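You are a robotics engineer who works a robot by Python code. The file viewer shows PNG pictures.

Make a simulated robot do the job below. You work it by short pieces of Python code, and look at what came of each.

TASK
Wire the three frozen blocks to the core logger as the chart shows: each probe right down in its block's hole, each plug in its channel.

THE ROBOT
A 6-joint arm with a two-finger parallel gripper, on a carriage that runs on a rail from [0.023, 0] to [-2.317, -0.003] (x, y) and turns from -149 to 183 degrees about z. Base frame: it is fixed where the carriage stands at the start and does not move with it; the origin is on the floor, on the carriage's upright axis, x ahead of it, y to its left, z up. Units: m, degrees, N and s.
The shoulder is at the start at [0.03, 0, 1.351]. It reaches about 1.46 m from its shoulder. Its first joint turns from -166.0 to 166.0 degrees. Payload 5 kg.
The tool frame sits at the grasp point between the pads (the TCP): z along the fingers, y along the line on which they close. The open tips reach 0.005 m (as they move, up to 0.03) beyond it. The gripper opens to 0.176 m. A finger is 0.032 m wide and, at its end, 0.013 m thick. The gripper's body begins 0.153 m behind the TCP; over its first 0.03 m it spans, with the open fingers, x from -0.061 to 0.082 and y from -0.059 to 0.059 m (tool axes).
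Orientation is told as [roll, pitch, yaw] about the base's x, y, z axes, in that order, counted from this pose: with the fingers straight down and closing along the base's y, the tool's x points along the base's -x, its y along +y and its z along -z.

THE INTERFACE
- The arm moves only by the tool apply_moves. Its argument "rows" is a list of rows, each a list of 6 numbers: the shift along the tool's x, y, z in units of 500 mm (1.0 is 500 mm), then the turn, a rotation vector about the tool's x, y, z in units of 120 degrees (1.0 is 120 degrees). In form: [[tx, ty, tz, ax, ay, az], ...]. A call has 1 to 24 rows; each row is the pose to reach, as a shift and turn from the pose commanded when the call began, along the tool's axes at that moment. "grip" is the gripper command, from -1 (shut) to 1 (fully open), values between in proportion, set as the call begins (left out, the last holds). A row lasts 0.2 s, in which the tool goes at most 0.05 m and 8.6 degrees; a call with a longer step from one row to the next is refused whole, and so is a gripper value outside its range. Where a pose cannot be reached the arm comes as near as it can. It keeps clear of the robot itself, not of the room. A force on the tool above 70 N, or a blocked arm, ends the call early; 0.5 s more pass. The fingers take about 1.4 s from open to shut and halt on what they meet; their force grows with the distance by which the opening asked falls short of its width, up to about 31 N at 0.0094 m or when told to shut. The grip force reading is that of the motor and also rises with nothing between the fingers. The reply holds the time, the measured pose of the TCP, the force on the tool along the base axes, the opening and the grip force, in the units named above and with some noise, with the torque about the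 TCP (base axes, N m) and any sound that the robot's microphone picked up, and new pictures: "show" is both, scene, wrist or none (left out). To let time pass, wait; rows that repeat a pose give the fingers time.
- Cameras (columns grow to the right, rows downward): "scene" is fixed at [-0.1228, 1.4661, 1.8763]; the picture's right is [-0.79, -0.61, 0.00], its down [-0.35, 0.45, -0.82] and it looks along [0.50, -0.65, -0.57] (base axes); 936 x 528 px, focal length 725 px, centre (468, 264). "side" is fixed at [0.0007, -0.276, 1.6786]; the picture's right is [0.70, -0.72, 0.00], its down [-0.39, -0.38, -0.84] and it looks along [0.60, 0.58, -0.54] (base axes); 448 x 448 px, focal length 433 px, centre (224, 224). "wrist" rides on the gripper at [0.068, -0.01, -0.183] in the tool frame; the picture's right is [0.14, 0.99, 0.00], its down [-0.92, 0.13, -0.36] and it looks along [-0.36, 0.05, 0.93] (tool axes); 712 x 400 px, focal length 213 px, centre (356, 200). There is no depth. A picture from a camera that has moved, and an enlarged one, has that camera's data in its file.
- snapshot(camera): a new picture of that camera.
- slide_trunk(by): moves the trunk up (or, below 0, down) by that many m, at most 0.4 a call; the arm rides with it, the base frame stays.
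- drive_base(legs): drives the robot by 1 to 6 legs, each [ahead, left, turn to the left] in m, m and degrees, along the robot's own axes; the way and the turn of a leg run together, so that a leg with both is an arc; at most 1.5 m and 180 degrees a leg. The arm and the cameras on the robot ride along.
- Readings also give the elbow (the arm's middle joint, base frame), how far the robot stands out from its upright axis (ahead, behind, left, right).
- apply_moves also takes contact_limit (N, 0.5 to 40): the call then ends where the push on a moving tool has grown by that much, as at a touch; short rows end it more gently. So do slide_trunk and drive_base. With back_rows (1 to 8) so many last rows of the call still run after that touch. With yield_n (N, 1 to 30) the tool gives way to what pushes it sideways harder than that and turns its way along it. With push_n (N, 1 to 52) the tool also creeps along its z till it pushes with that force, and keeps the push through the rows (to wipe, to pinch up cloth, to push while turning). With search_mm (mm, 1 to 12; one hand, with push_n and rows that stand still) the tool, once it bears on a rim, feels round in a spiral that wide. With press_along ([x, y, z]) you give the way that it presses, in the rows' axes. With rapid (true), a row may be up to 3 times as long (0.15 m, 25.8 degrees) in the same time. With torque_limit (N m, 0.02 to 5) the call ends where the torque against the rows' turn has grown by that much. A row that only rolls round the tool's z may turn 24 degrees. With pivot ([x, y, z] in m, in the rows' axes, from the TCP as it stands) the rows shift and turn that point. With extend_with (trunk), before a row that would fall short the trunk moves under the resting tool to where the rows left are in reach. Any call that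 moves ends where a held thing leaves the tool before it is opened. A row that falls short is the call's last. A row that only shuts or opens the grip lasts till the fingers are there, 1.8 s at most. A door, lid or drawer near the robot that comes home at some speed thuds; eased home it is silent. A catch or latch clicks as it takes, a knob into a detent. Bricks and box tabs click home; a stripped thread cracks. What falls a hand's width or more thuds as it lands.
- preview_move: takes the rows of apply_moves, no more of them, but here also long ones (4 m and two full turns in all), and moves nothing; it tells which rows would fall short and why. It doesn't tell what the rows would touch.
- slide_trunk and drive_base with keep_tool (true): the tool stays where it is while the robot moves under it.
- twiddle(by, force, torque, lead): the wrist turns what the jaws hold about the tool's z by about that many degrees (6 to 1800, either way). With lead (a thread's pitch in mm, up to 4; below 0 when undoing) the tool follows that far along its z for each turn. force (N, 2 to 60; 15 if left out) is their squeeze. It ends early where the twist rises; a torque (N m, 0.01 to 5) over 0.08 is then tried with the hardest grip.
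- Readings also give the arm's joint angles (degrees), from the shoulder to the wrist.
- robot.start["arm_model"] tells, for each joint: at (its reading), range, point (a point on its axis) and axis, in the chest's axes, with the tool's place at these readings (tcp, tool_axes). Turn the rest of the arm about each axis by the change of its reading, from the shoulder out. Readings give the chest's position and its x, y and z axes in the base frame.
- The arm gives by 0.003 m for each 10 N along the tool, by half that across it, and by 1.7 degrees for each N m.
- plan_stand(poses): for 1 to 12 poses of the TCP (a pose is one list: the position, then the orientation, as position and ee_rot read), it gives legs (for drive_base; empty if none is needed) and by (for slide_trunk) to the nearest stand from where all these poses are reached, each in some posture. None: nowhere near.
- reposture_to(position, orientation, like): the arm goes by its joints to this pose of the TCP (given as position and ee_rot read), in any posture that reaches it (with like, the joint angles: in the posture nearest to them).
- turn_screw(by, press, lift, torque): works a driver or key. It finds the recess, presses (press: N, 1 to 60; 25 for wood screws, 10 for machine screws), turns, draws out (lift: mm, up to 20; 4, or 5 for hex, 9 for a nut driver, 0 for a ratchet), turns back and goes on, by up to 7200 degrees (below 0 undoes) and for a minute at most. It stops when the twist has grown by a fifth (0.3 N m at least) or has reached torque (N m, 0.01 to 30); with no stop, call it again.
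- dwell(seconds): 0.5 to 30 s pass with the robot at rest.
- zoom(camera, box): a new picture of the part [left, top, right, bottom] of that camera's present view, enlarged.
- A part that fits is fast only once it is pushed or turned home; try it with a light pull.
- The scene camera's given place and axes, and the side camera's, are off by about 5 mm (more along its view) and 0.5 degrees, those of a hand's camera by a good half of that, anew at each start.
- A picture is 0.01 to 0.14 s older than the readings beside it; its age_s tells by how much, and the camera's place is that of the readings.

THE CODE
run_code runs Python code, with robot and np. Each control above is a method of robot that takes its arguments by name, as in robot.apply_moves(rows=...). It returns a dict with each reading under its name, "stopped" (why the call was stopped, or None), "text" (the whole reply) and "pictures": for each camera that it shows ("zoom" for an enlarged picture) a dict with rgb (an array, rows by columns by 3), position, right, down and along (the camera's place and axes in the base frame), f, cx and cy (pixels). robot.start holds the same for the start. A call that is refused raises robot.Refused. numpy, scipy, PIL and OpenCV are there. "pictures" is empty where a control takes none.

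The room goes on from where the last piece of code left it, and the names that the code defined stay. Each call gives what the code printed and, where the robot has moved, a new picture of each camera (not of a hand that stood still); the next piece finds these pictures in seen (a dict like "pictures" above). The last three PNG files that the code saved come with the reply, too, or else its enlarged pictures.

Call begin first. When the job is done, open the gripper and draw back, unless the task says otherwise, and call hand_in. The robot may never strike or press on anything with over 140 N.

Request:
begin()

```text
The code runs in /workdir/runs/start0.
t: 0.0
position: [0.055, 0.8712, 1.2544]
ee_rot: [-0.1, 0.0, -0.1]
contact_force: [0.5, -0.7, 0.1]
wrist_torque: [-0.03, -0.01, -0.02]
finger_gap: 0.176
grasp_force: 0.0
joint angles: [-88.4, 40.7, 0.0, 83.6, 0.0, 55.7, 88.4]
elbow: [0.0442, 0.4587, 1.8153]
trunk travel left (down, up): [-0.318, 0.032]
robot x, y, heading: [-0.0004, 0.0005, 0.2]
stands out: [0.253, 2.548, 0.991, 0.247]
chest position: [0.0009, -0.0012, 1.3507]
chest axes: [[1.0, 0.0, 0.0], [0.0, 1.0, 0.0], [0.0, 0.0, 1.0]]
at 0 s; pictures: scene, wrist, side
```

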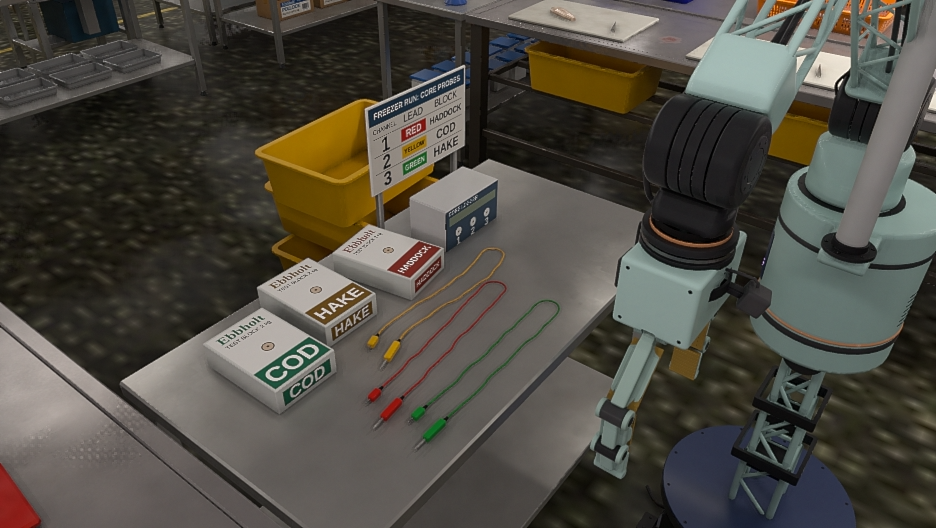

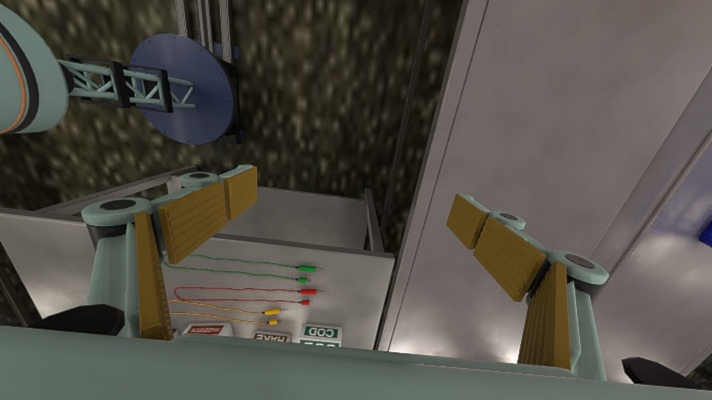

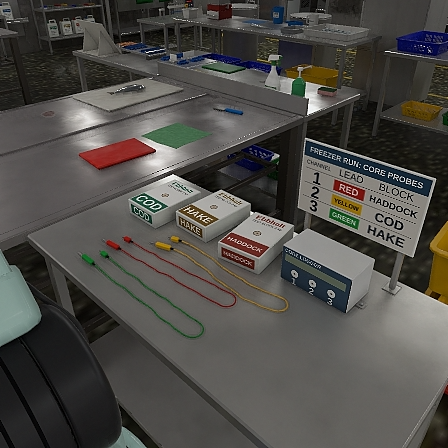

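```python
print(robot.start.keys())
print(robot.start['arm_model'])
for k,v in robot.start['pictures'].items():
    print(k,{a:b for a,b in v.items() if a!='rgb'})
r=robot.zoom(camera='scene',box=[340,50,540,260])
r=robot.zoom(camera='scene',box=[340,310,480,460])
r=robot.zoom(camera='side',box=[260,130,448,330])
```

```text
dict_keys(['stopped', 'text', 't', 'position', 'ee_rot', 'contact_force', 'wrist_torque', 'finger_gap', 'grasp_force', 'joint angles', 'elbow', 'trunk travel left (down, up)', 'robot x, y, heading', 'stands out', 'chest position', 'chest axes', 'pictures', 'arm_model'])
{'at': [-88.36, 40.65, 0.0, 83.6, 0.0, 55.74, 88.37], 'range': [[-164.0, 164.0], [-84.0, 118.0], [0.0, 0.0], [2.0, 147.0], [-164.0, 164.0], [-115.0, 115.0], [-172.0, 172.0]], 'point': [[0.03, 0.0, -0.178], [0.03, 0.0, 0.0], [0.0336, 0.1269, 0.1478], [0.0431, 0.4572, 0.4635], [0.0474, 0.6069, 0.416], [0.0549, 0.8711, 0.2359], [0.0549, 0.8711, 0.1659]], 'axis': [[0.0, 0.0, -1.0], [-0.9996, 0.0286, 0.0], [0.0, 0.0, 0.0], [-0.9996, 0.0286, 0.0], [0.0236, 0.8262, -0.5629], [-0.9996, 0.0286, 0.0], [0.0, 0.0001, -1.0]], 'slides': [False, False, False, False, False, False, False], 'tcp': [0.0549, 0.8712, -0.0971], 'tool_axes': [[-1.0, 0.0001, 0.0], [0.0001, 1.0, 0.0001], [0.0, 0.0001, -1.0]]}
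scene {'position': array([-0.1228,  1.4661,  1.8763]), 'right': array([-0.7936, -0.6084,  0.    ]), 'down': array([-0.3487,  0.4549, -0.8195]), 'along': array([ 0.4986, -0.6504, -0.5731]), 'f': 725.3, 'cx': 468.0, 'cy': 264.0, 'age_s': 0.102}
wrist {'position': array([-0.0143,  0.8615,  1.4365]), 'right': array([-1.387e-01,  9.903e-01, -1.000e-04]), 'down': array([0.9225, 0.1293, 0.3637]), 'along': array([ 0.3602,  0.0503, -0.9315]), 'f': 213.4, 'cx': 356.0, 'cy': 200.0, 'age_s': 0.085}
side {'position': array([ 7.0000e-04, -2.7600e-01,  1.6786e+00]), 'right': array([ 0.6957, -0.7183,  0.    ]), 'down': array([-0.3897, -0.3775, -0.84  ]), 'along': array([ 0.6034,  0.5844, -0.5426]), 'f': 432.9, 'cx': 224.0, 'cy': 224.0, 'age_s': 0.084}
at 0 s; pictures: 002_zoom.png, 003_zoom.png, 004_zoom.png
```

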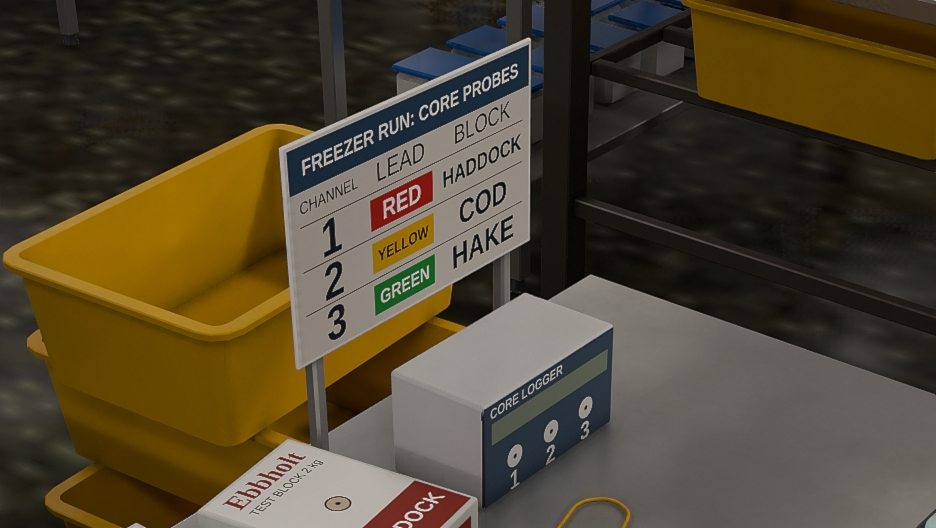

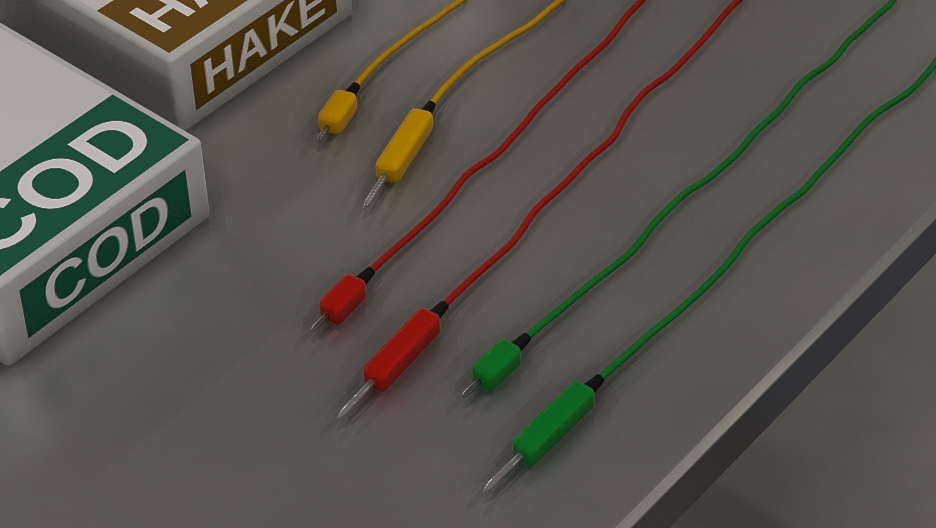

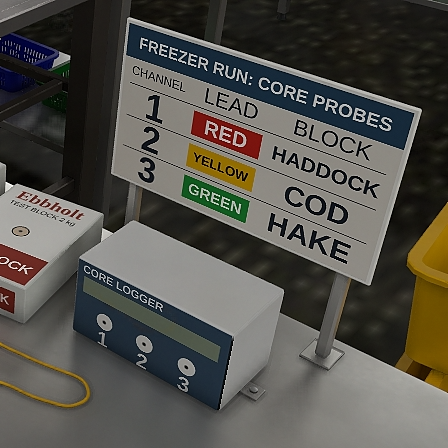

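```python
import numpy as np, cv2
from PIL import Image
from scipy.spatial.transform import Rotation as Rot
np.set_printoptions(precision=4,suppress=True)
def ray(p,u,v):
    d=np.array(p['along'])+np.array(p['right'])*(u-p['cx'])/p['f']+np.array(p['down'])*(v-p['cy'])/p['f']
    return np.array(p['position']),d/np.linalg.norm(d)
def tri(*obs):
    A=np.zeros((3,3));b=np.zeros(3);rs=[]
    for p,u,v in obs:
        o,d=ray(p,u,v);M=np.eye(3)-np.outer(d,d);A+=M;b+=M@o;rs.append((o,M))
    x=np.linalg.solve(A,b)
    return x,[round(float(np.linalg.norm(M@(x-o))),4) for o,M in rs]
def onz(p,u,v,z):
    o,d=ray(p,u,v);return o+d*(z-o[2])/d[2]
def proj(p,x):
    d=np.array(x)-p['position'];z=d@p['along']
    return np.array([p['cx']+p['f']*(d@p['right'])/z,p['cy']+p['f']*(d@p['down'])/z])
def Z(cam,box,name=None):
    r=robot.zoom(camera=cam,box=box);p=r['pictures']['zoom']
    if name: Image.fromarray(p['rgb']).save(name+'.png')
    return p
S0=robot.start['pictures']['scene'];D0=robot.start['pictures']['side']
zs1=Z('side',[70,220,190,290]);zs2=Z('side',[120,160,300,280]);zs3=Z('side',[270,235,380,325])
for p in (zs1,zs2,zs3): print({a:b for a,b in p.items() if a!='rgb'},p['rgb'].shape)
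```

```text
{'position': array([ 0.0007, -0.276 ,  1.6786]), 'right': array([ 0.6957, -0.7183,  0.    ]), 'down': array([-0.3897, -0.3775, -0.84  ]), 'along': array([ 0.6034,  0.5844, -0.5426]), 'f': 1616.3, 'cx': 574.9, 'cy': 108.3, 'age_s': 0.084} (448, 448, 3)
{'position': array([ 0.0007, -0.276 ,  1.6786]), 'right': array([ 0.6957, -0.7183,  0.    ]), 'down': array([-0.3897, -0.3775, -0.84  ]), 'along': array([ 0.6034,  0.5844, -0.5426]), 'f': 1077.6, 'cx': 258.8, 'cy': 234.0, 'age_s': 0.084} (448, 448, 3)
{'position': array([ 0.0007, -0.276 ,  1.6786]), 'right': array([ 0.6957, -0.7183,  0.    ]), 'down': array([-0.3897, -0.3775, -0.84  ]), 'along': array([ 0.6034,  0.5844, -0.5426]), 'f': 1763.3, 'cx': -187.3, 'cy': -4.1, 'age_s': 0.084} (448, 448, 3)
at 0 s; pictures: 005_zoom.png, 006_zoom.png, 007_zoom.png
```

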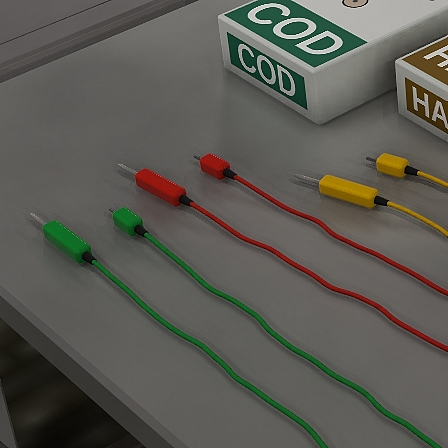

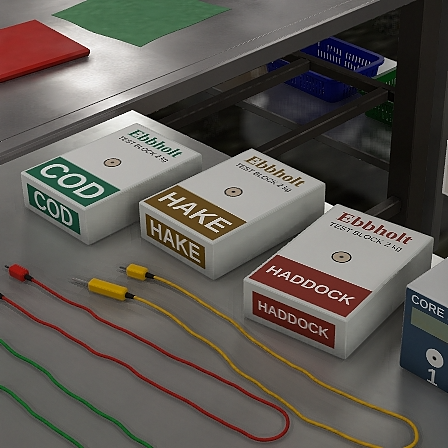

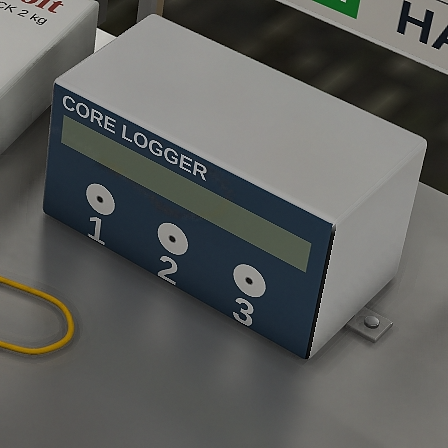

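```python
zc1=Z('scene',[340,320,480,460]);zc2=Z('scene',[200,215,460,415]);zc3=Z('scene',[400,160,510,260])
```

```text
at 0 s; pictures: 008_zoom.png, 009_zoom.png, 010_zoom.png
```

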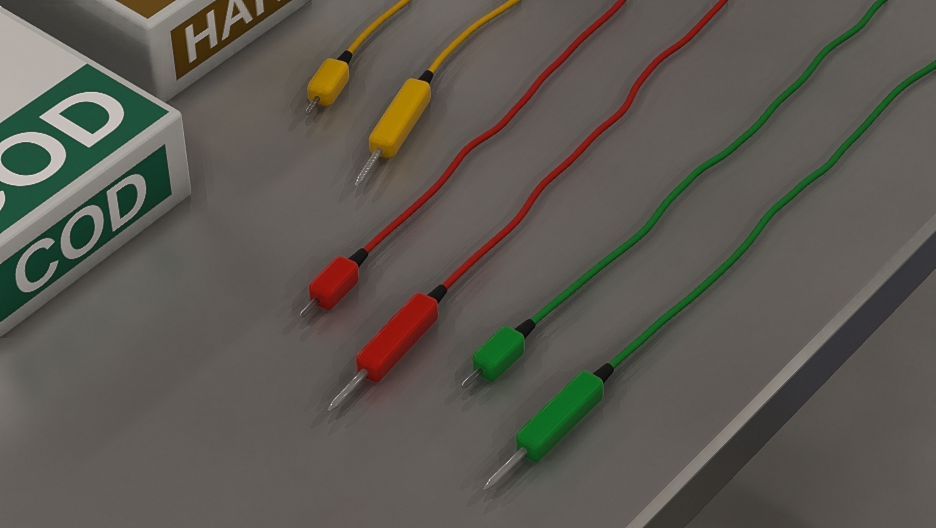

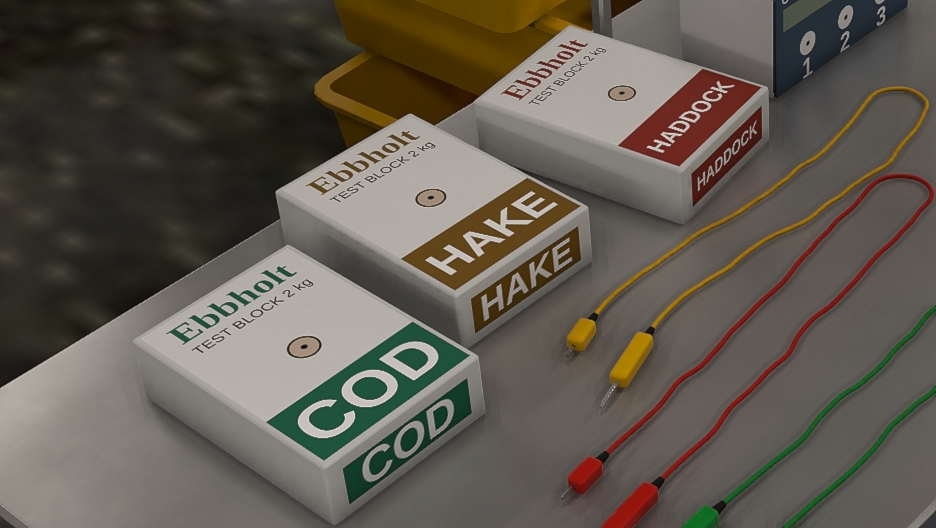

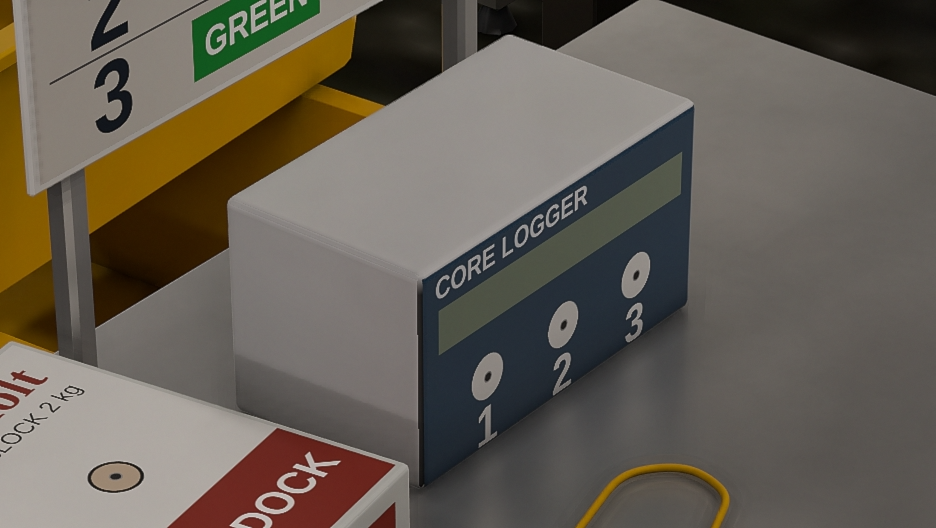

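```python
F={}
F['cod']=((zc2,304,347),(zs2,112,162))
F['hake']=((zc2,430,197.5),(zs2,233.5,191.5))
F['had']=((zc2,621.5,93),(zs2,341,256.5))
F['s1']=((zc3,487.5,376.5),(zs3,100,199.5))
F['s2']=((zc3,563.5,324.5),(zs3,172.5,239))
F['s3']=((zc3,636,275),(zs3,249,280.5))
F['logTL']=((zc3,421,279),(zs3,55,82))
F['logTR']=((zc3,693,103),(zs3,333,224))
F['logBL']=((zc3,423,487),(zs3,44,213))
F['logBR']=((zc3,687,305),(zs3,309,359))
F['gprobe_tip']=((zc1,485,488),(zs1,31,214))
F['gprobe_boot']=((zc1,610,367),(zs1,94,262))
F['gplug_tip']=((zc1,463,385),(zs1,109,209))
F['gplug_boot']=((zc1,533,323),(zs1,146,233))
F['rprobe_tip']=((zc1,329,409),(zs1,118,165))
F['rprobe_boot']=((zc1,444,288),(zs1,192,204))
F['rplug_tip']=((zc1,301,315),(zs1,194,156))
F['rplug_boot']=((zc1,365,252),(zs1,236,176))
F['yprobe_tip']=((zc1,356,184),(zs1,296,176))
F['yprobe_boot']=((zc1,431,72),(zs1,387,203))
F['yplug_tip']=((zc1,308,111),(zs1,366,159))
F['yplug_boot']=((zc1,349,53),(zs1,417,173))
P={}
for k,o in F.items():
    P[k],e=tri(*o);print(k,P[k],e)
```

```text
cod [0.8514 0.8448 0.9116] [0.0052, 0.0052]
hake [0.9168 0.6573 0.9105] [0.0051, 0.0051]
had [0.8979 0.4433 0.9096] [0.0047, 0.0047]
s1 [0.8366 0.2492 0.889 ] [0.0046, 0.0046]
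s2 [0.8369 0.1886 0.8886] [0.0044, 0.0044]
s3 [0.8373 0.1283 0.8883] [0.0042, 0.0042]
logTL [0.8376 0.297  0.9659] [0.0043, 0.0043]
logTR [0.8389 0.0804 0.9642] [0.0042, 0.0042]
logBL [0.8387 0.2963 0.8489] [0.0052, 0.0052]
logBR [0.8409 0.0788 0.8467] [0.0031, 0.0031]
gprobe_tip [0.4803 0.8304 0.8567] [0.0058, 0.0058]
gprobe_boot [0.4817 0.7341 0.8566] [0.0056, 0.0056]
gplug_tip [0.5307 0.7885 0.8573] [0.0062, 0.0062]
gplug_boot [0.5317 0.7352 0.8577] [0.0047, 0.0047]
rprobe_tip [0.5724 0.8402 0.8573] [0.0061, 0.0061]
rprobe_boot [0.5838 0.7438 0.8566] [0.0053, 0.0053]
rplug_tip [0.6275 0.8032 0.8575] [0.0059, 0.0059]
rplug_boot [0.6339 0.7499 0.8573] [0.0048, 0.0048]
yprobe_tip [0.6731 0.7144 0.8558] [0.0057, 0.0057]
yprobe_boot [0.7008 0.6233 0.8579] [0.0055, 0.0055]
yplug_tip [0.7326 0.6892 0.8573] [0.0062, 0.0062]
yplug_boot [0.749  0.6392 0.8575] [0.0056, 0.0056]
at 0 s; pictures: none, as the robot has not moved
```

```python
R0=np.diag([-1.,1,-1])
def Rof(e): return Rot.from_euler('xyz',e,degrees=True).as_matrix()@R0
def eof(R): return Rot.from_matrix(R@R0.T).as_euler('xyz',degrees=True)
last=dict(robot.start)
def upd(r):
    global last
    last=r;return r
def cur(): return np.array(last['position'],float),Rof(last['ee_rot'])
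def st(r=None):
    r=r or last
    print('t',r['t'],'p',np.array(r['position']),'e',r['ee_rot'],'F',r['contact_force'],'T',r['wrist_torque'],'gap',r['finger_gap'],r['grasp_force'],'j',r['joint angles'],'stop',r['stopped'])
def rows_to(p1,R1,step=0.03,astep=6.,base=None,ease=True):
    p0,Rb=base or cur()
    dp=Rb.T@(np.array(p1)-p0);rv=Rot.from_matrix(Rb.T@R1).as_rotvec(degrees=True)
    n=max(1,int(np.ceil(max(np.linalg.norm(dp)/step,np.linalg.norm(rv)/astep))))
    return [list(np.r_[dp*(i/n)/0.5,rv*(i/n)/120]) for i in range(1,n+1)]
def go(p1,R1=None,step=0.03,astep=6.,quiet=False,**kw):
    if R1 is None:R1=cur()[1]
    while True:
        rows=rows_to(p1,R1,step,astep)
        r=upd(robot.apply_moves(rows=rows[:24],**kw))
        if r['stopped'] or len(rows)<=24:break
    if not quiet or r['stopped']: st()
    if r['stopped']: print(r['text'])
    return r
def grip(g,n=1):
    return upd(robot.apply_moves(rows=[[0]*6]*n,grip=g))
def gap2g(w): return 2*w/0.176-1
r=grip(gap2g(0.035));print(r['text'])
g1=Z('scene',[560,300,760,500])
for i in range(3):
    r=upd(robot.dwell(seconds=0.5));st()
```

```text
t: 1.8
position: [0.0553, 0.8713, 1.2546]
ee_rot: [-0.1, 0.0, -0.1]
contact_force: [-0.4, 0.0, 0.3]
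mean force: [0.27, -0.09, 0.19]
wrist_torque: [0.01, -0.01, 0.04]
finger_gap: 0.0347
grasp_force: 0.1
joint angles: [-88.4, 40.6, 0.0, 83.6, 0.0, 55.7, 88.4]
elbow: [0.0442, 0.4587, 1.8153]
joints allow a turn about the tool's z of: [80.0, -260.0]
trunk travel left (down, up): [-0.318, 0.032]
robot x, y, heading: [-0.0004, 0.0005, 0.2]
stands out: [0.253, 2.548, 0.93, 0.247]
chest position: [0.0009, -0.0012, 1.3507]
chest axes: [[1.0, 0.0, 0.0], [0.0, 1.0, 0.0], [0.0, 0.0, 1.0]]
t 2.3 p [0.0552 0.8713 1.2546] e [-0.1, 0.0, -0.1] F [0.0, -0.5, 0.1] T [0.0, 0.01, 0.0] gap 0.0347 0.1 j [-88.4, 40.6, 0.0, 83.6, 0.0, 55.7, 88.4] stop None
t 2.8 p [0.0552 0.8713 1.2546] e [-0.1, 0.0, -0.1] F [-0.2, 0.6, -0.1] T [0.01, 0.01, -0.01] gap 0.0347 0.0 j [-88.4, 40.6, 0.0, 83.6, 0.0, 55.7, 88.4] stop None
t 3.3 p [0.0553 0.8713 1.2546] e [-0.1, 0.0, -0.1] F [-0.2, 0.0, -0.3] T [0.01, 0.0, -0.02] gap 0.0347 0.1 j [-88.4, 40.6, 0.0, 83.6, 0.0, 55.7, 88.4] stop None
at 3 s; pictures: scene, wrist, side, 012_zoom.png
```

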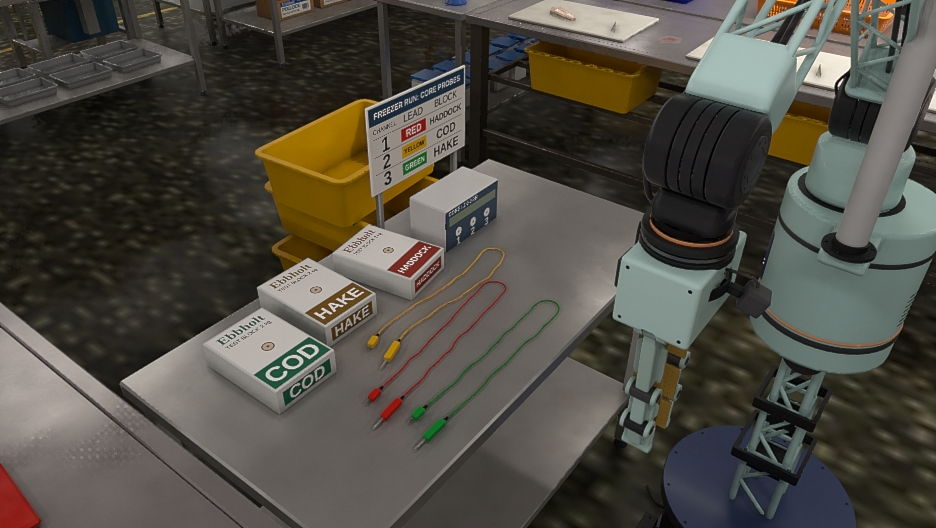

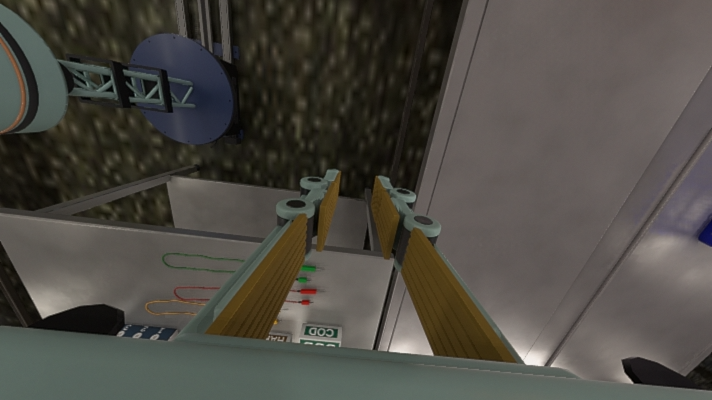

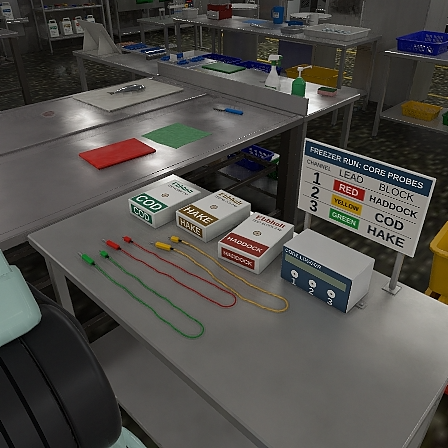

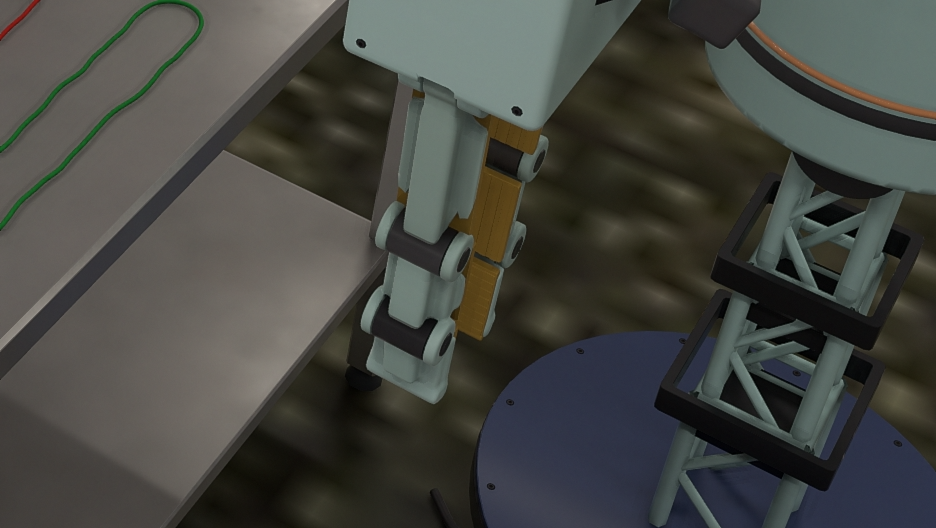

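```python
r=robot.preview_move(rows=rows_to([0.66,0.70,1.10],Rof([0,0,90]),0.05,8));print(r['text'])
go([0.66,0.70,1.10],Rof([0,0,90]),step=0.04,astep=6)
```

```text
would fall short: row 2, 3, 4, 5, 6, 7, 8, 9, 10, 11, 12, 13 (row 2: the arm would meet the robot's body; short by 0.042 m and 6.0 degrees; another posture of the arm reaches the last pose; with extend_with the robot looks for a place from which the rows are in reach)
t 4.1 p [0.1117 0.8555 1.2402] e [0.0, 0.1, 8.8] F [-0.6, 0.5, 0.6] T [-0.01, -0.04, 0.0] gap 0.0347 0.0 j [-84.4, 40.3, 0.0, 86.4, 0.1, 53.2, 75.6] stop None
at 4 s; pictures: scene, wrist, side
```

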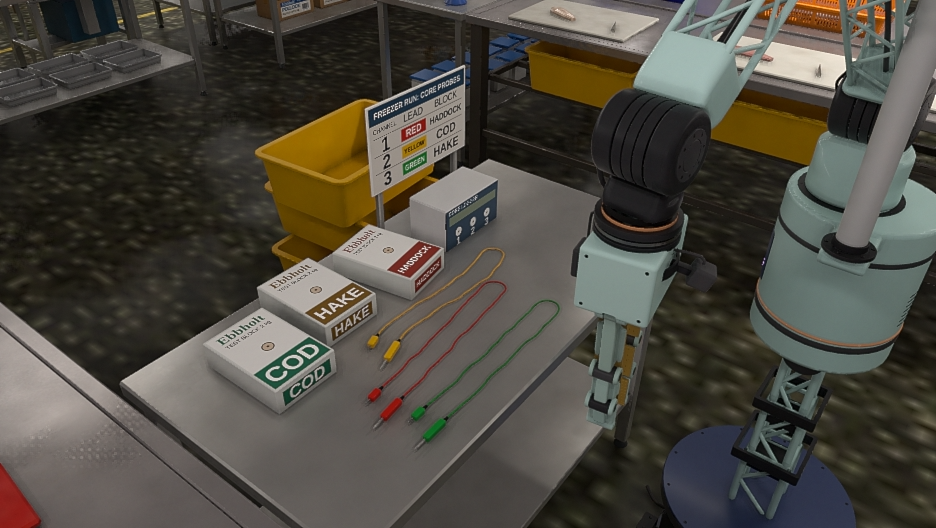

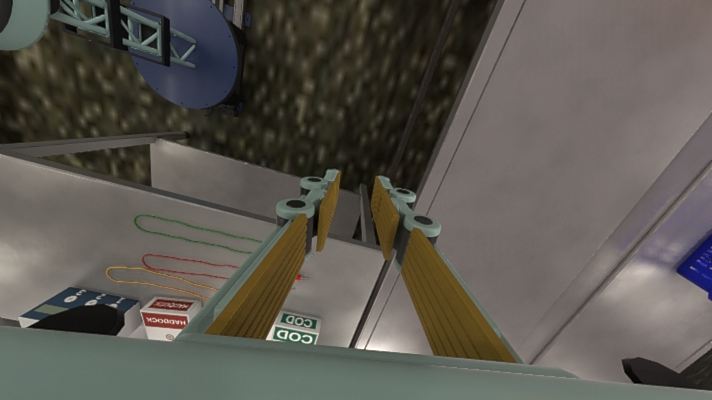

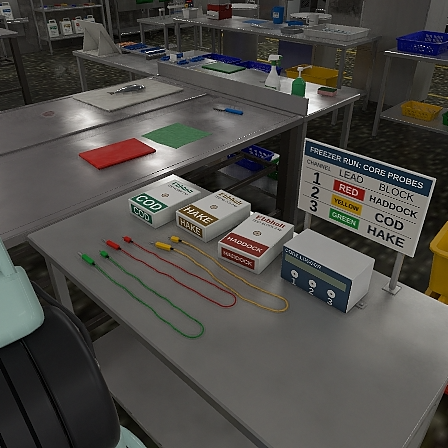

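```python
print(last['text'])
def pv(p,R,base=None):
    r=robot.preview_move(rows=rows_to(p,R,0.05,8,base)[:24]);print(np.array(p),np.round(eof(R),1),r['text'])
p,R=cur()
pv(p+[0.2,0,0],R)
pv(p+[0,0,-0.15],R)
pv(p+[0,-0.2,0],R)
pv(p+[0,0.2,0],R)
pv(p,Rof([0,0,60]))
pv(p+[0.2,0,-0.1],Rof([0,0,0]))
print(robot.plan_stand(poses=[[0.66,0.70,1.10,0,0,90],[0.82,0.19,0.9,0,0,0],[0.85,0.85,0.95,0,0,90]])['text'])
```

```text
t: 4.1
position: [0.1117, 0.8555, 1.2402]
ee_rot: [0.0, 0.1, 8.8]
contact_force: [-0.6, 0.5, 0.6]
wrist_torque: [-0.01, -0.04, 0.0]
finger_gap: 0.0347
grasp_force: 0.0
joint angles: [-84.4, 40.3, 0.0, 86.4, 0.1, 53.2, 75.6]
elbow: [0.0741, 0.4529, 1.8211]
out of reach, approached as far as the arm can: row 2 (row 2: the arm would meet the robot's body; short by 0.015 m and 2.0 degrees)
joints allow a turn about the tool's z of: [90.0, -240.0]
trunk travel left (down, up): [-0.318, 0.032]
robot x, y, heading: [-0.0005, 0.0005, 0.2]
stands out: [0.253, 2.547, 0.919, 0.247]
chest position: [0.0006, -0.0012, 1.3508]
chest axes: [[1.0, 0.0003, 0.0002], [-0.0003, 1.0, 0.0], [-0.0002, 0.0, 1.0]]
[0.3117 0.8555 1.2402] [0.  0.1 8.8] every row is in reach
[0.1117 0.8555 1.0902] [0.  0.1 8.8] every row is in reach
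[0.1117 0.6555 1.2402] [0.  0.1 8.8] would fall short: row 1, 2, 3, 4, 5 (row 1: the arm would meet the robot's body; short by 0.04 m and 0.0 degrees; no clear posture reaches the last pose from here; with extend_with the robot looks for a place from which the rows are in reach)
[0.1117 1.0555 1.2402] [0.  0.1 8.8] every row is in reach
[0.1117 0.8555 1.2402] [ 0.  0. 60.] would fall short: row 2, 4, 5, 6, 7 (row 2: the arm would meet the robot's body; short by 0.0 m and 6.0 degrees; no clear posture reaches the last pose from here; it does with the tool turned by [-8.0, -13.0, 0.0] degrees about the base axes; with extend_with the robot looks for a place from which the rows are in reach)
[0.3117 0.8555 1.1402] [0. 0. 0.] every row is in reach
legs: None
by: None
at 4 s; pictures: scene, wrist, side
```

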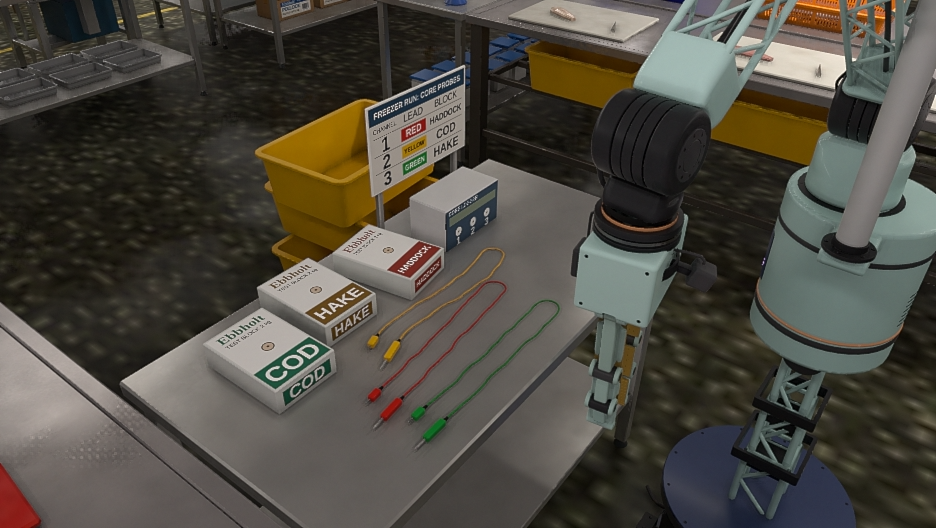

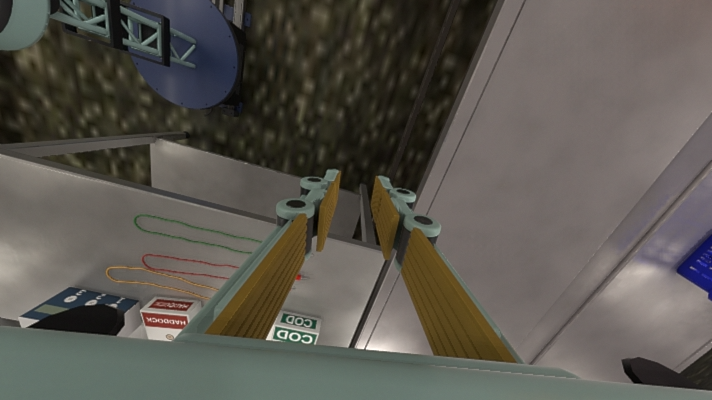

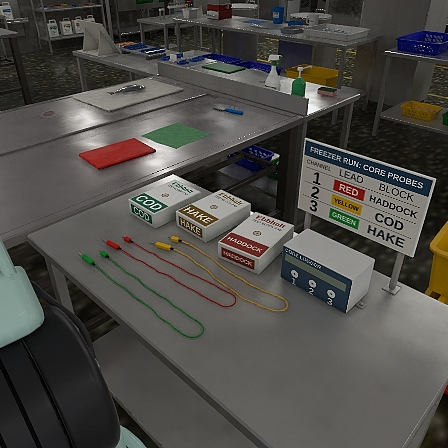

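```python
go([0.45,0.86,1.22],Rof([0,0,8.8]),step=0.04)
for ps in [[0.66,0.70,1.10,0,0,90],[0.82,0.19,0.9,0,0,0],[0.85,0.85,0.95,0,0,90],[0.74,0.66,0.88,0,0,90],[0.82,0.19,0.9,0,-25,0],[0.85,0.85,0.95,0,45,90],[0.69,0.66,0.88,0,-40,90]]:
    print(ps,robot.plan_stand(poses=[ps])['text'].replace('\n',' '))
    pv(ps[:3],Rof(ps[3:]))
```

```text
t 6.3 p [0.4517 0.8575 1.2209] e [0.0, 0.3, 8.7] F [0.4, 0.1, 0.2] T [-0.02, -0.05, 0.0] gap 0.0347 0.0 j [-63.7, 49.4, 0.0, 69.3, 0.4, 61.6, 54.8] stop None
[0.66, 0.7, 1.1, 0, 0, 90] legs: [[0.0188, 0.0, 0.0]] by: 0.0
[0.66 0.7  1.1 ] [ 0.  0. 90.] every row is in reach
[0.82, 0.19, 0.9, 0, 0, 0] legs: [] by: 0.0
[0.82 0.19 0.9 ] [0. 0. 0.] every row is in reach
[0.85, 0.85, 0.95, 0, 0, 90] legs: None by: None
[0.85 0.85 0.95] [ 0.  0. 90.] would fall short: row 9, 10, 11 (row 9: the arm is stretched; short by 0.016 m and 3.0 degrees; no clear posture reaches the last pose from here; it does with the tool turned by [21.0, -21.0, 0.0] degrees about the base axes; with extend_with the robot looks for a place from which the rows are in reach)
[0.74, 0.66, 0.88, 0, 0, 90] legs: [[0.0188, 0.0, 0.0]] by: 0.0
[0.74 0.66 0.88] [ 0.  0. 90.] every row is in reach
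[0.82, 0.19, 0.9, 0, -25, 0] legs: [] by: 0.0
[0.82 0.19 0.9 ] [  0. -25.   0.] every row is in reach
[0.85, 0.85, 0.95, 0, 45, 90] legs: None by: None
[0.85 0.85 0.95] [-0. 45. 90.] would fall short: row 5, 6, 7, 8, 9, 10, 11, 12 (row 5: the arm is stretched; short by 0.031 m and 6.0 degrees; no clear posture reaches the last pose from here; with extend_with the robot looks for a place from which the rows are in reach)
[0.69, 0.66, 0.88, 0, -40, 90] legs: [] by: 0.0
[0.69 0.66 0.88] [ -0. -40.  90.] every row is in reach
at 6 s; pictures: scene, wrist, side
```

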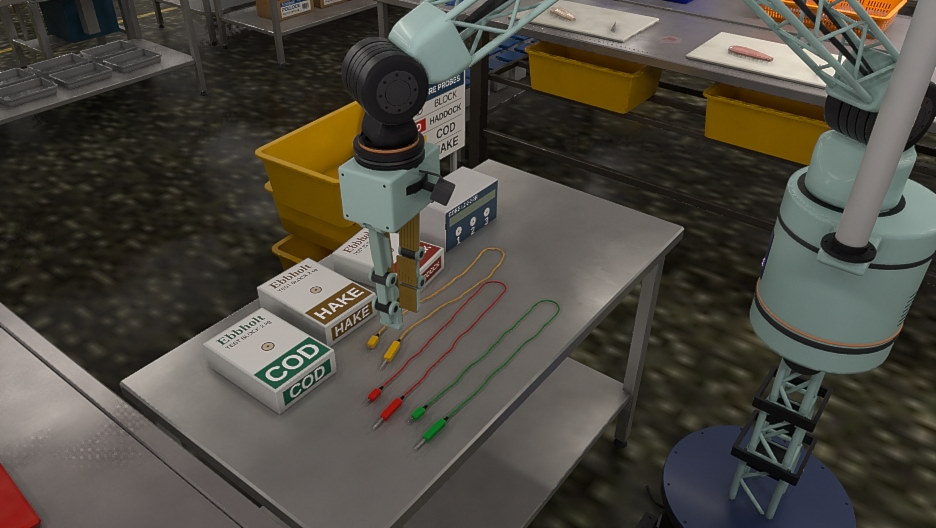

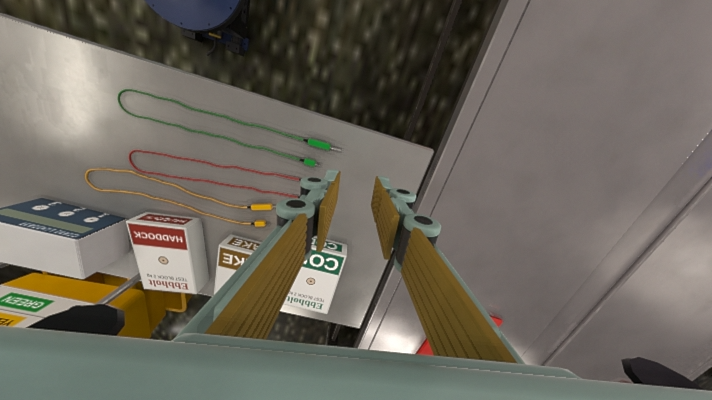

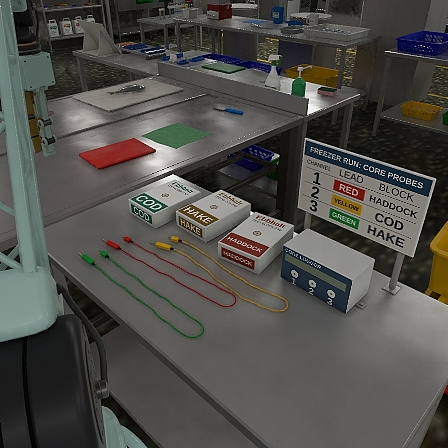

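```python
OBS=[]
def wsnap():
    r=robot.snapshot(camera='wrist');return r['pictures']['wrist']
def zat(cam,X,half=60,full=None,name=None):
    full=full or robot.snapshot(camera=cam)['pictures'][cam]
    H,W=full['rgb'].shape[:2]
    u,v=proj(full,X);hw=half;hh=half*H/W
    if not(0<u<W and 0<v<H):return None
    u=np.clip(u,hw,W-hw);v=np.clip(v,hh,H-hh)
    p=Z(cam,[int(round(u-hw)),int(round(v-hh)),int(round(u+hw)),int(round(v+hh))],name)
    p['tcp']=cur();return p
def sheet(ims,name,cols=2,scale=1.0):
    ims=[(i['rgb'] if isinstance(i,dict) else i) for i in ims if i is not None]
    h=max(i.shape[0] for i in ims);w=max(i.shape[1] for i in ims)
    rows=(len(ims)+cols-1)//cols;S=np.zeros((rows*h,cols*w,3),np.uint8)
    for k,i in enumerate(ims):S[k//cols*h:k//cols*h+i.shape[0],k%cols*w:k%cols*w+i.shape[1]]=i
    if scale!=1:S=cv2.resize(S,None,fx=scale,fy=scale,interpolation=cv2.INTER_AREA)
    Image.fromarray(S).save(name+'.png')
go([0.80,0.72,1.06],Rof([0,-20,20]),grip=1)
upd(robot.dwell(seconds=0.5));st()
W1=wsnap();print({a:b for a,b in W1.items() if a!='rgb'})
v1={k:zat('wrist',P[k],full=W1) for k in ['cod','hake','had','yprobe_tip']}
sheet(list(v1.values()),'a')
```

```text
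t 9.5 p [0.7998 0.72   1.0607] e [0.1, -20.0, 19.8] F [-1.1, -0.2, -0.5] T [0.01, -0.02, 0.0] gap 0.1761 0.0 j [-45.8, 57.9, 0.0, 74.6, -16.9, 30.6, 39.2] stop None
t 10.0 p [0.7998 0.7197 1.0605] e [-0.2, -20.3, 19.9] F [0.5, 0.9, 0.0] T [0.01, 0.01, 0.0] gap 0.1761 0.1 j [-45.9, 57.8, 0.0, 74.9, -17.8, 30.2, 40.1] stop None
{'position': array([0.6823, 0.6679, 1.2093]), 'right': array([-0.4577,  0.8877, -0.0498]), 'down': array([0.6532, 0.3737, 0.6586]), 'along': array([ 0.6032,  0.2688, -0.7509]), 'f': 213.4, 'cx': 356.0, 'cy': 200.0, 'age_s': 0.094}
at 10 s; pictures: scene, wrist, side, a.png
```

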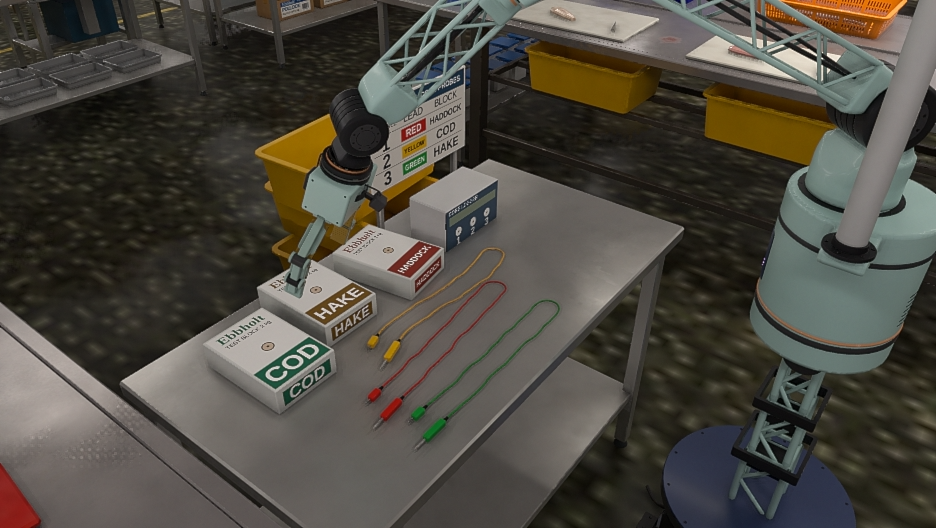

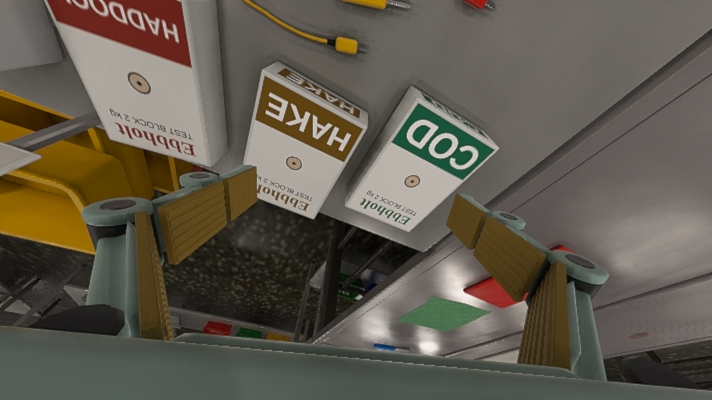

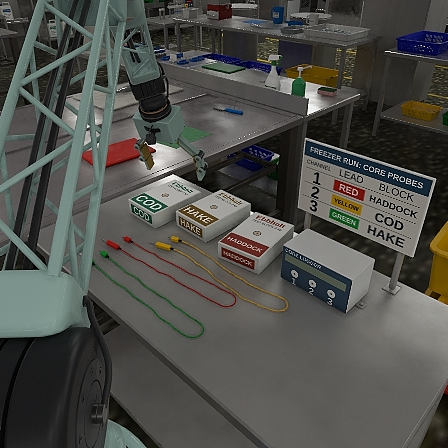

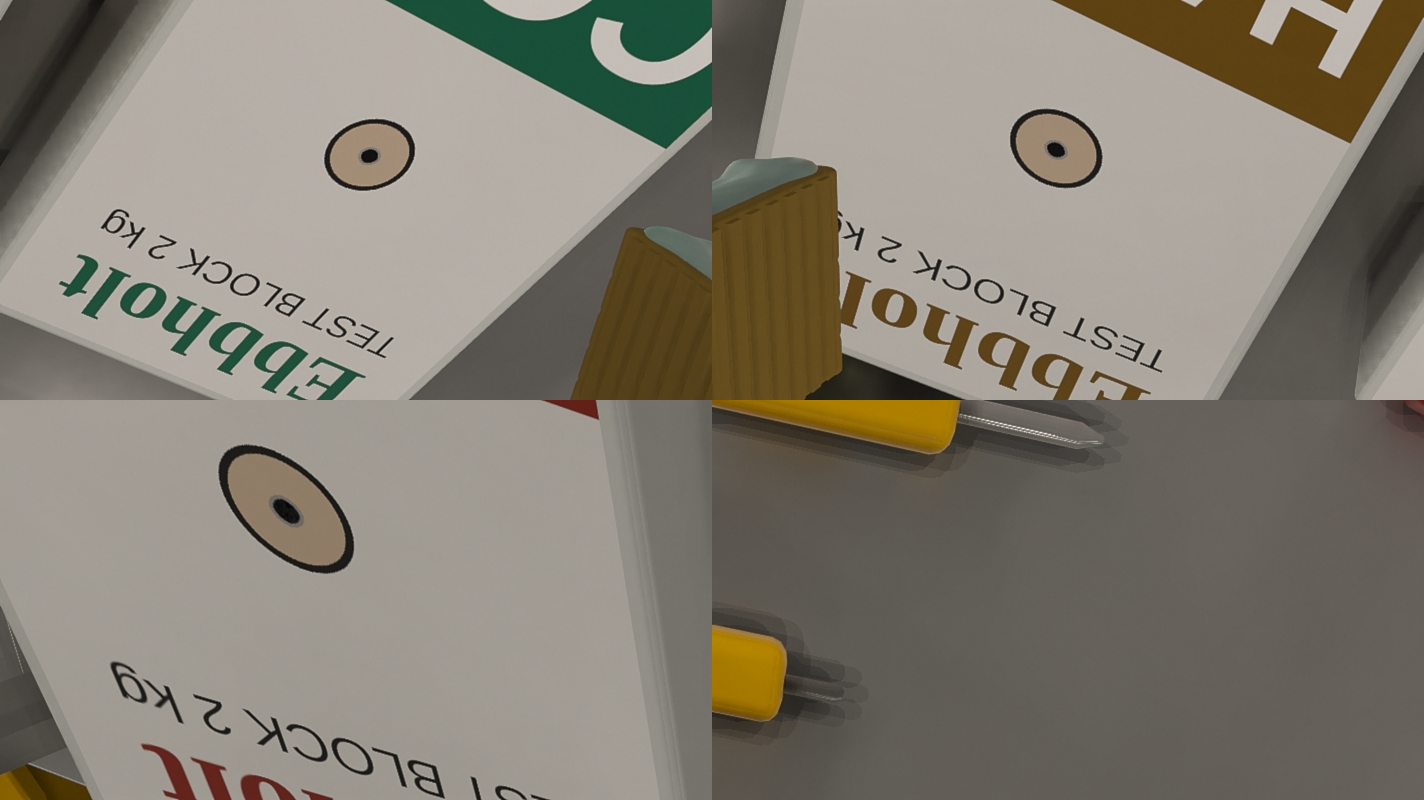

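```python
def finddot(p,X,rad=70):
    g=cv2.GaussianBlur(p['rgb'].astype(np.float32).max(2),(0,0),0.8)
    u0,v0=proj(p,X)
    best=None
    m=(g<55).astype(np.uint8)
    n,lab,stt,cen=cv2.connectedComponentsWithStats(m)
    for i in range(1,n):
        a=stt[i,4]
        if a<15 or a>3000:continue
        c=cen[i];d=np.hypot(c[0]-u0,c[1]-v0)
        if d>rad:continue
        mk=(lab==i).astype(np.uint8)
        pts=np.argwhere(mk);ev=np.linalg.eigvalsh(np.cov(pts.T))
        fill=a/(4*np.pi*np.sqrt(max(ev[0]*ev[1],1e-6)))
        if fill<0.9 or ev[1]/max(ev[0],1e-6)>16:continue
        k=int(2.5*np.sqrt(ev[0]))*2+5
        ring=cv2.dilate(mk,np.ones((k+4,k+4),np.uint8))-cv2.dilate(mk,np.ones((k,k),np.uint8))
        if np.percentile(g[ring>0],20)<85:continue
        if best is None or d<best[0]:best=(d,c[0]+0.5,c[1]+0.5,4*np.sqrt(ev[1]))
    return best
DOTS=['cod','hake','had','s1','s2','s3']
def survey(keys=DOTS,cam='wrist',half=60,tag=None):
    full=robot.snapshot(camera=cam)['pictures'][cam];out=[]
    for k in keys:
        if (P[k]-full['position'])@full['along']<0.05: continue
        p=zat(cam,P[k],half,full)
        if p is None:continue
        b=finddot(p,P[k])
        if b is None:print(k,'none');continue
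        q={a:c for a,c in p.items() if a!='rgb'}
        OBS.append((cam,k,q,b[1],b[2]))
        dep=(P[k]-p['position'])@p['along']
        print(k,np.round(b,1),'dia mm',round(b[3]/p['f']*dep*1000,2))
        im=p['rgb'].copy();cv2.drawMarker(im,(int(b[1]),int(b[2])),(0,255,0),0,8);
        u,v=int(b[1]),int(b[2]);im=np.pad(im,((80,80),(80,80),(0,0)))[v:v+160,u:u+160]
        out.append(im)
    return out
ims=survey()
for pos,e in [([0.84,0.62,1.02],[0,-45,0]),([0.84,0.50,1.04],[0,-10,60]),([0.80,0.55,1.06],[0,0,-30]),([0.76,0.30,1.03],[0,-15,0]),([0.74,0.19,0.97],[0,-35,0]),([0.72,0.22,0.98],[0,-30,-40]),([0.72,0.12,0.98],[0,-30,35])]:
    pv(pos,Rof(e))
```

```text
cod [ 45.3 369.5 156.1  16.1] dia mm 4.77
hake [ 52.6 344.  149.8  17.4] dia mm 5.03
had none
[0.84 0.62 1.02] [  0. -45.   0.] every row is in reach
[0.84 0.5  1.04] [  0. -10.  60.] every row is in reach
[0.8  0.55 1.06] [  0.   0. -30.] every row is in reach
[0.76 0.3  1.03] [  0. -15.   0.] every row is in reach
[0.74 0.19 0.97] [  0. -35.   0.] would fall short: row 10, 11 (row 10: joint 6 at its end (1 is at the shoulder); short by 0.039 m and 3.0 degrees; another posture of the arm reaches the last pose; with extend_with the robot looks for a place from which the rows are in reach)
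[0.72 0.22 0.98] [ -0. -30. -40.] every row is in reach
[0.72 0.12 0.98] [  0. -30.  35.] would fall short: row 7, 8, 9, 10, 11, 12, 13 (row 7: joint 4 at its end (1 is at the shoulder); short by 0.031 m and 1.0 degrees; another posture of the arm reaches the last pose; with extend_with the robot looks for a place from which the rows are in reach)
at 10 s; pictures: scene, wrist, side, 053_zoom.png, 054_zoom.png, 055_zoom.png
```

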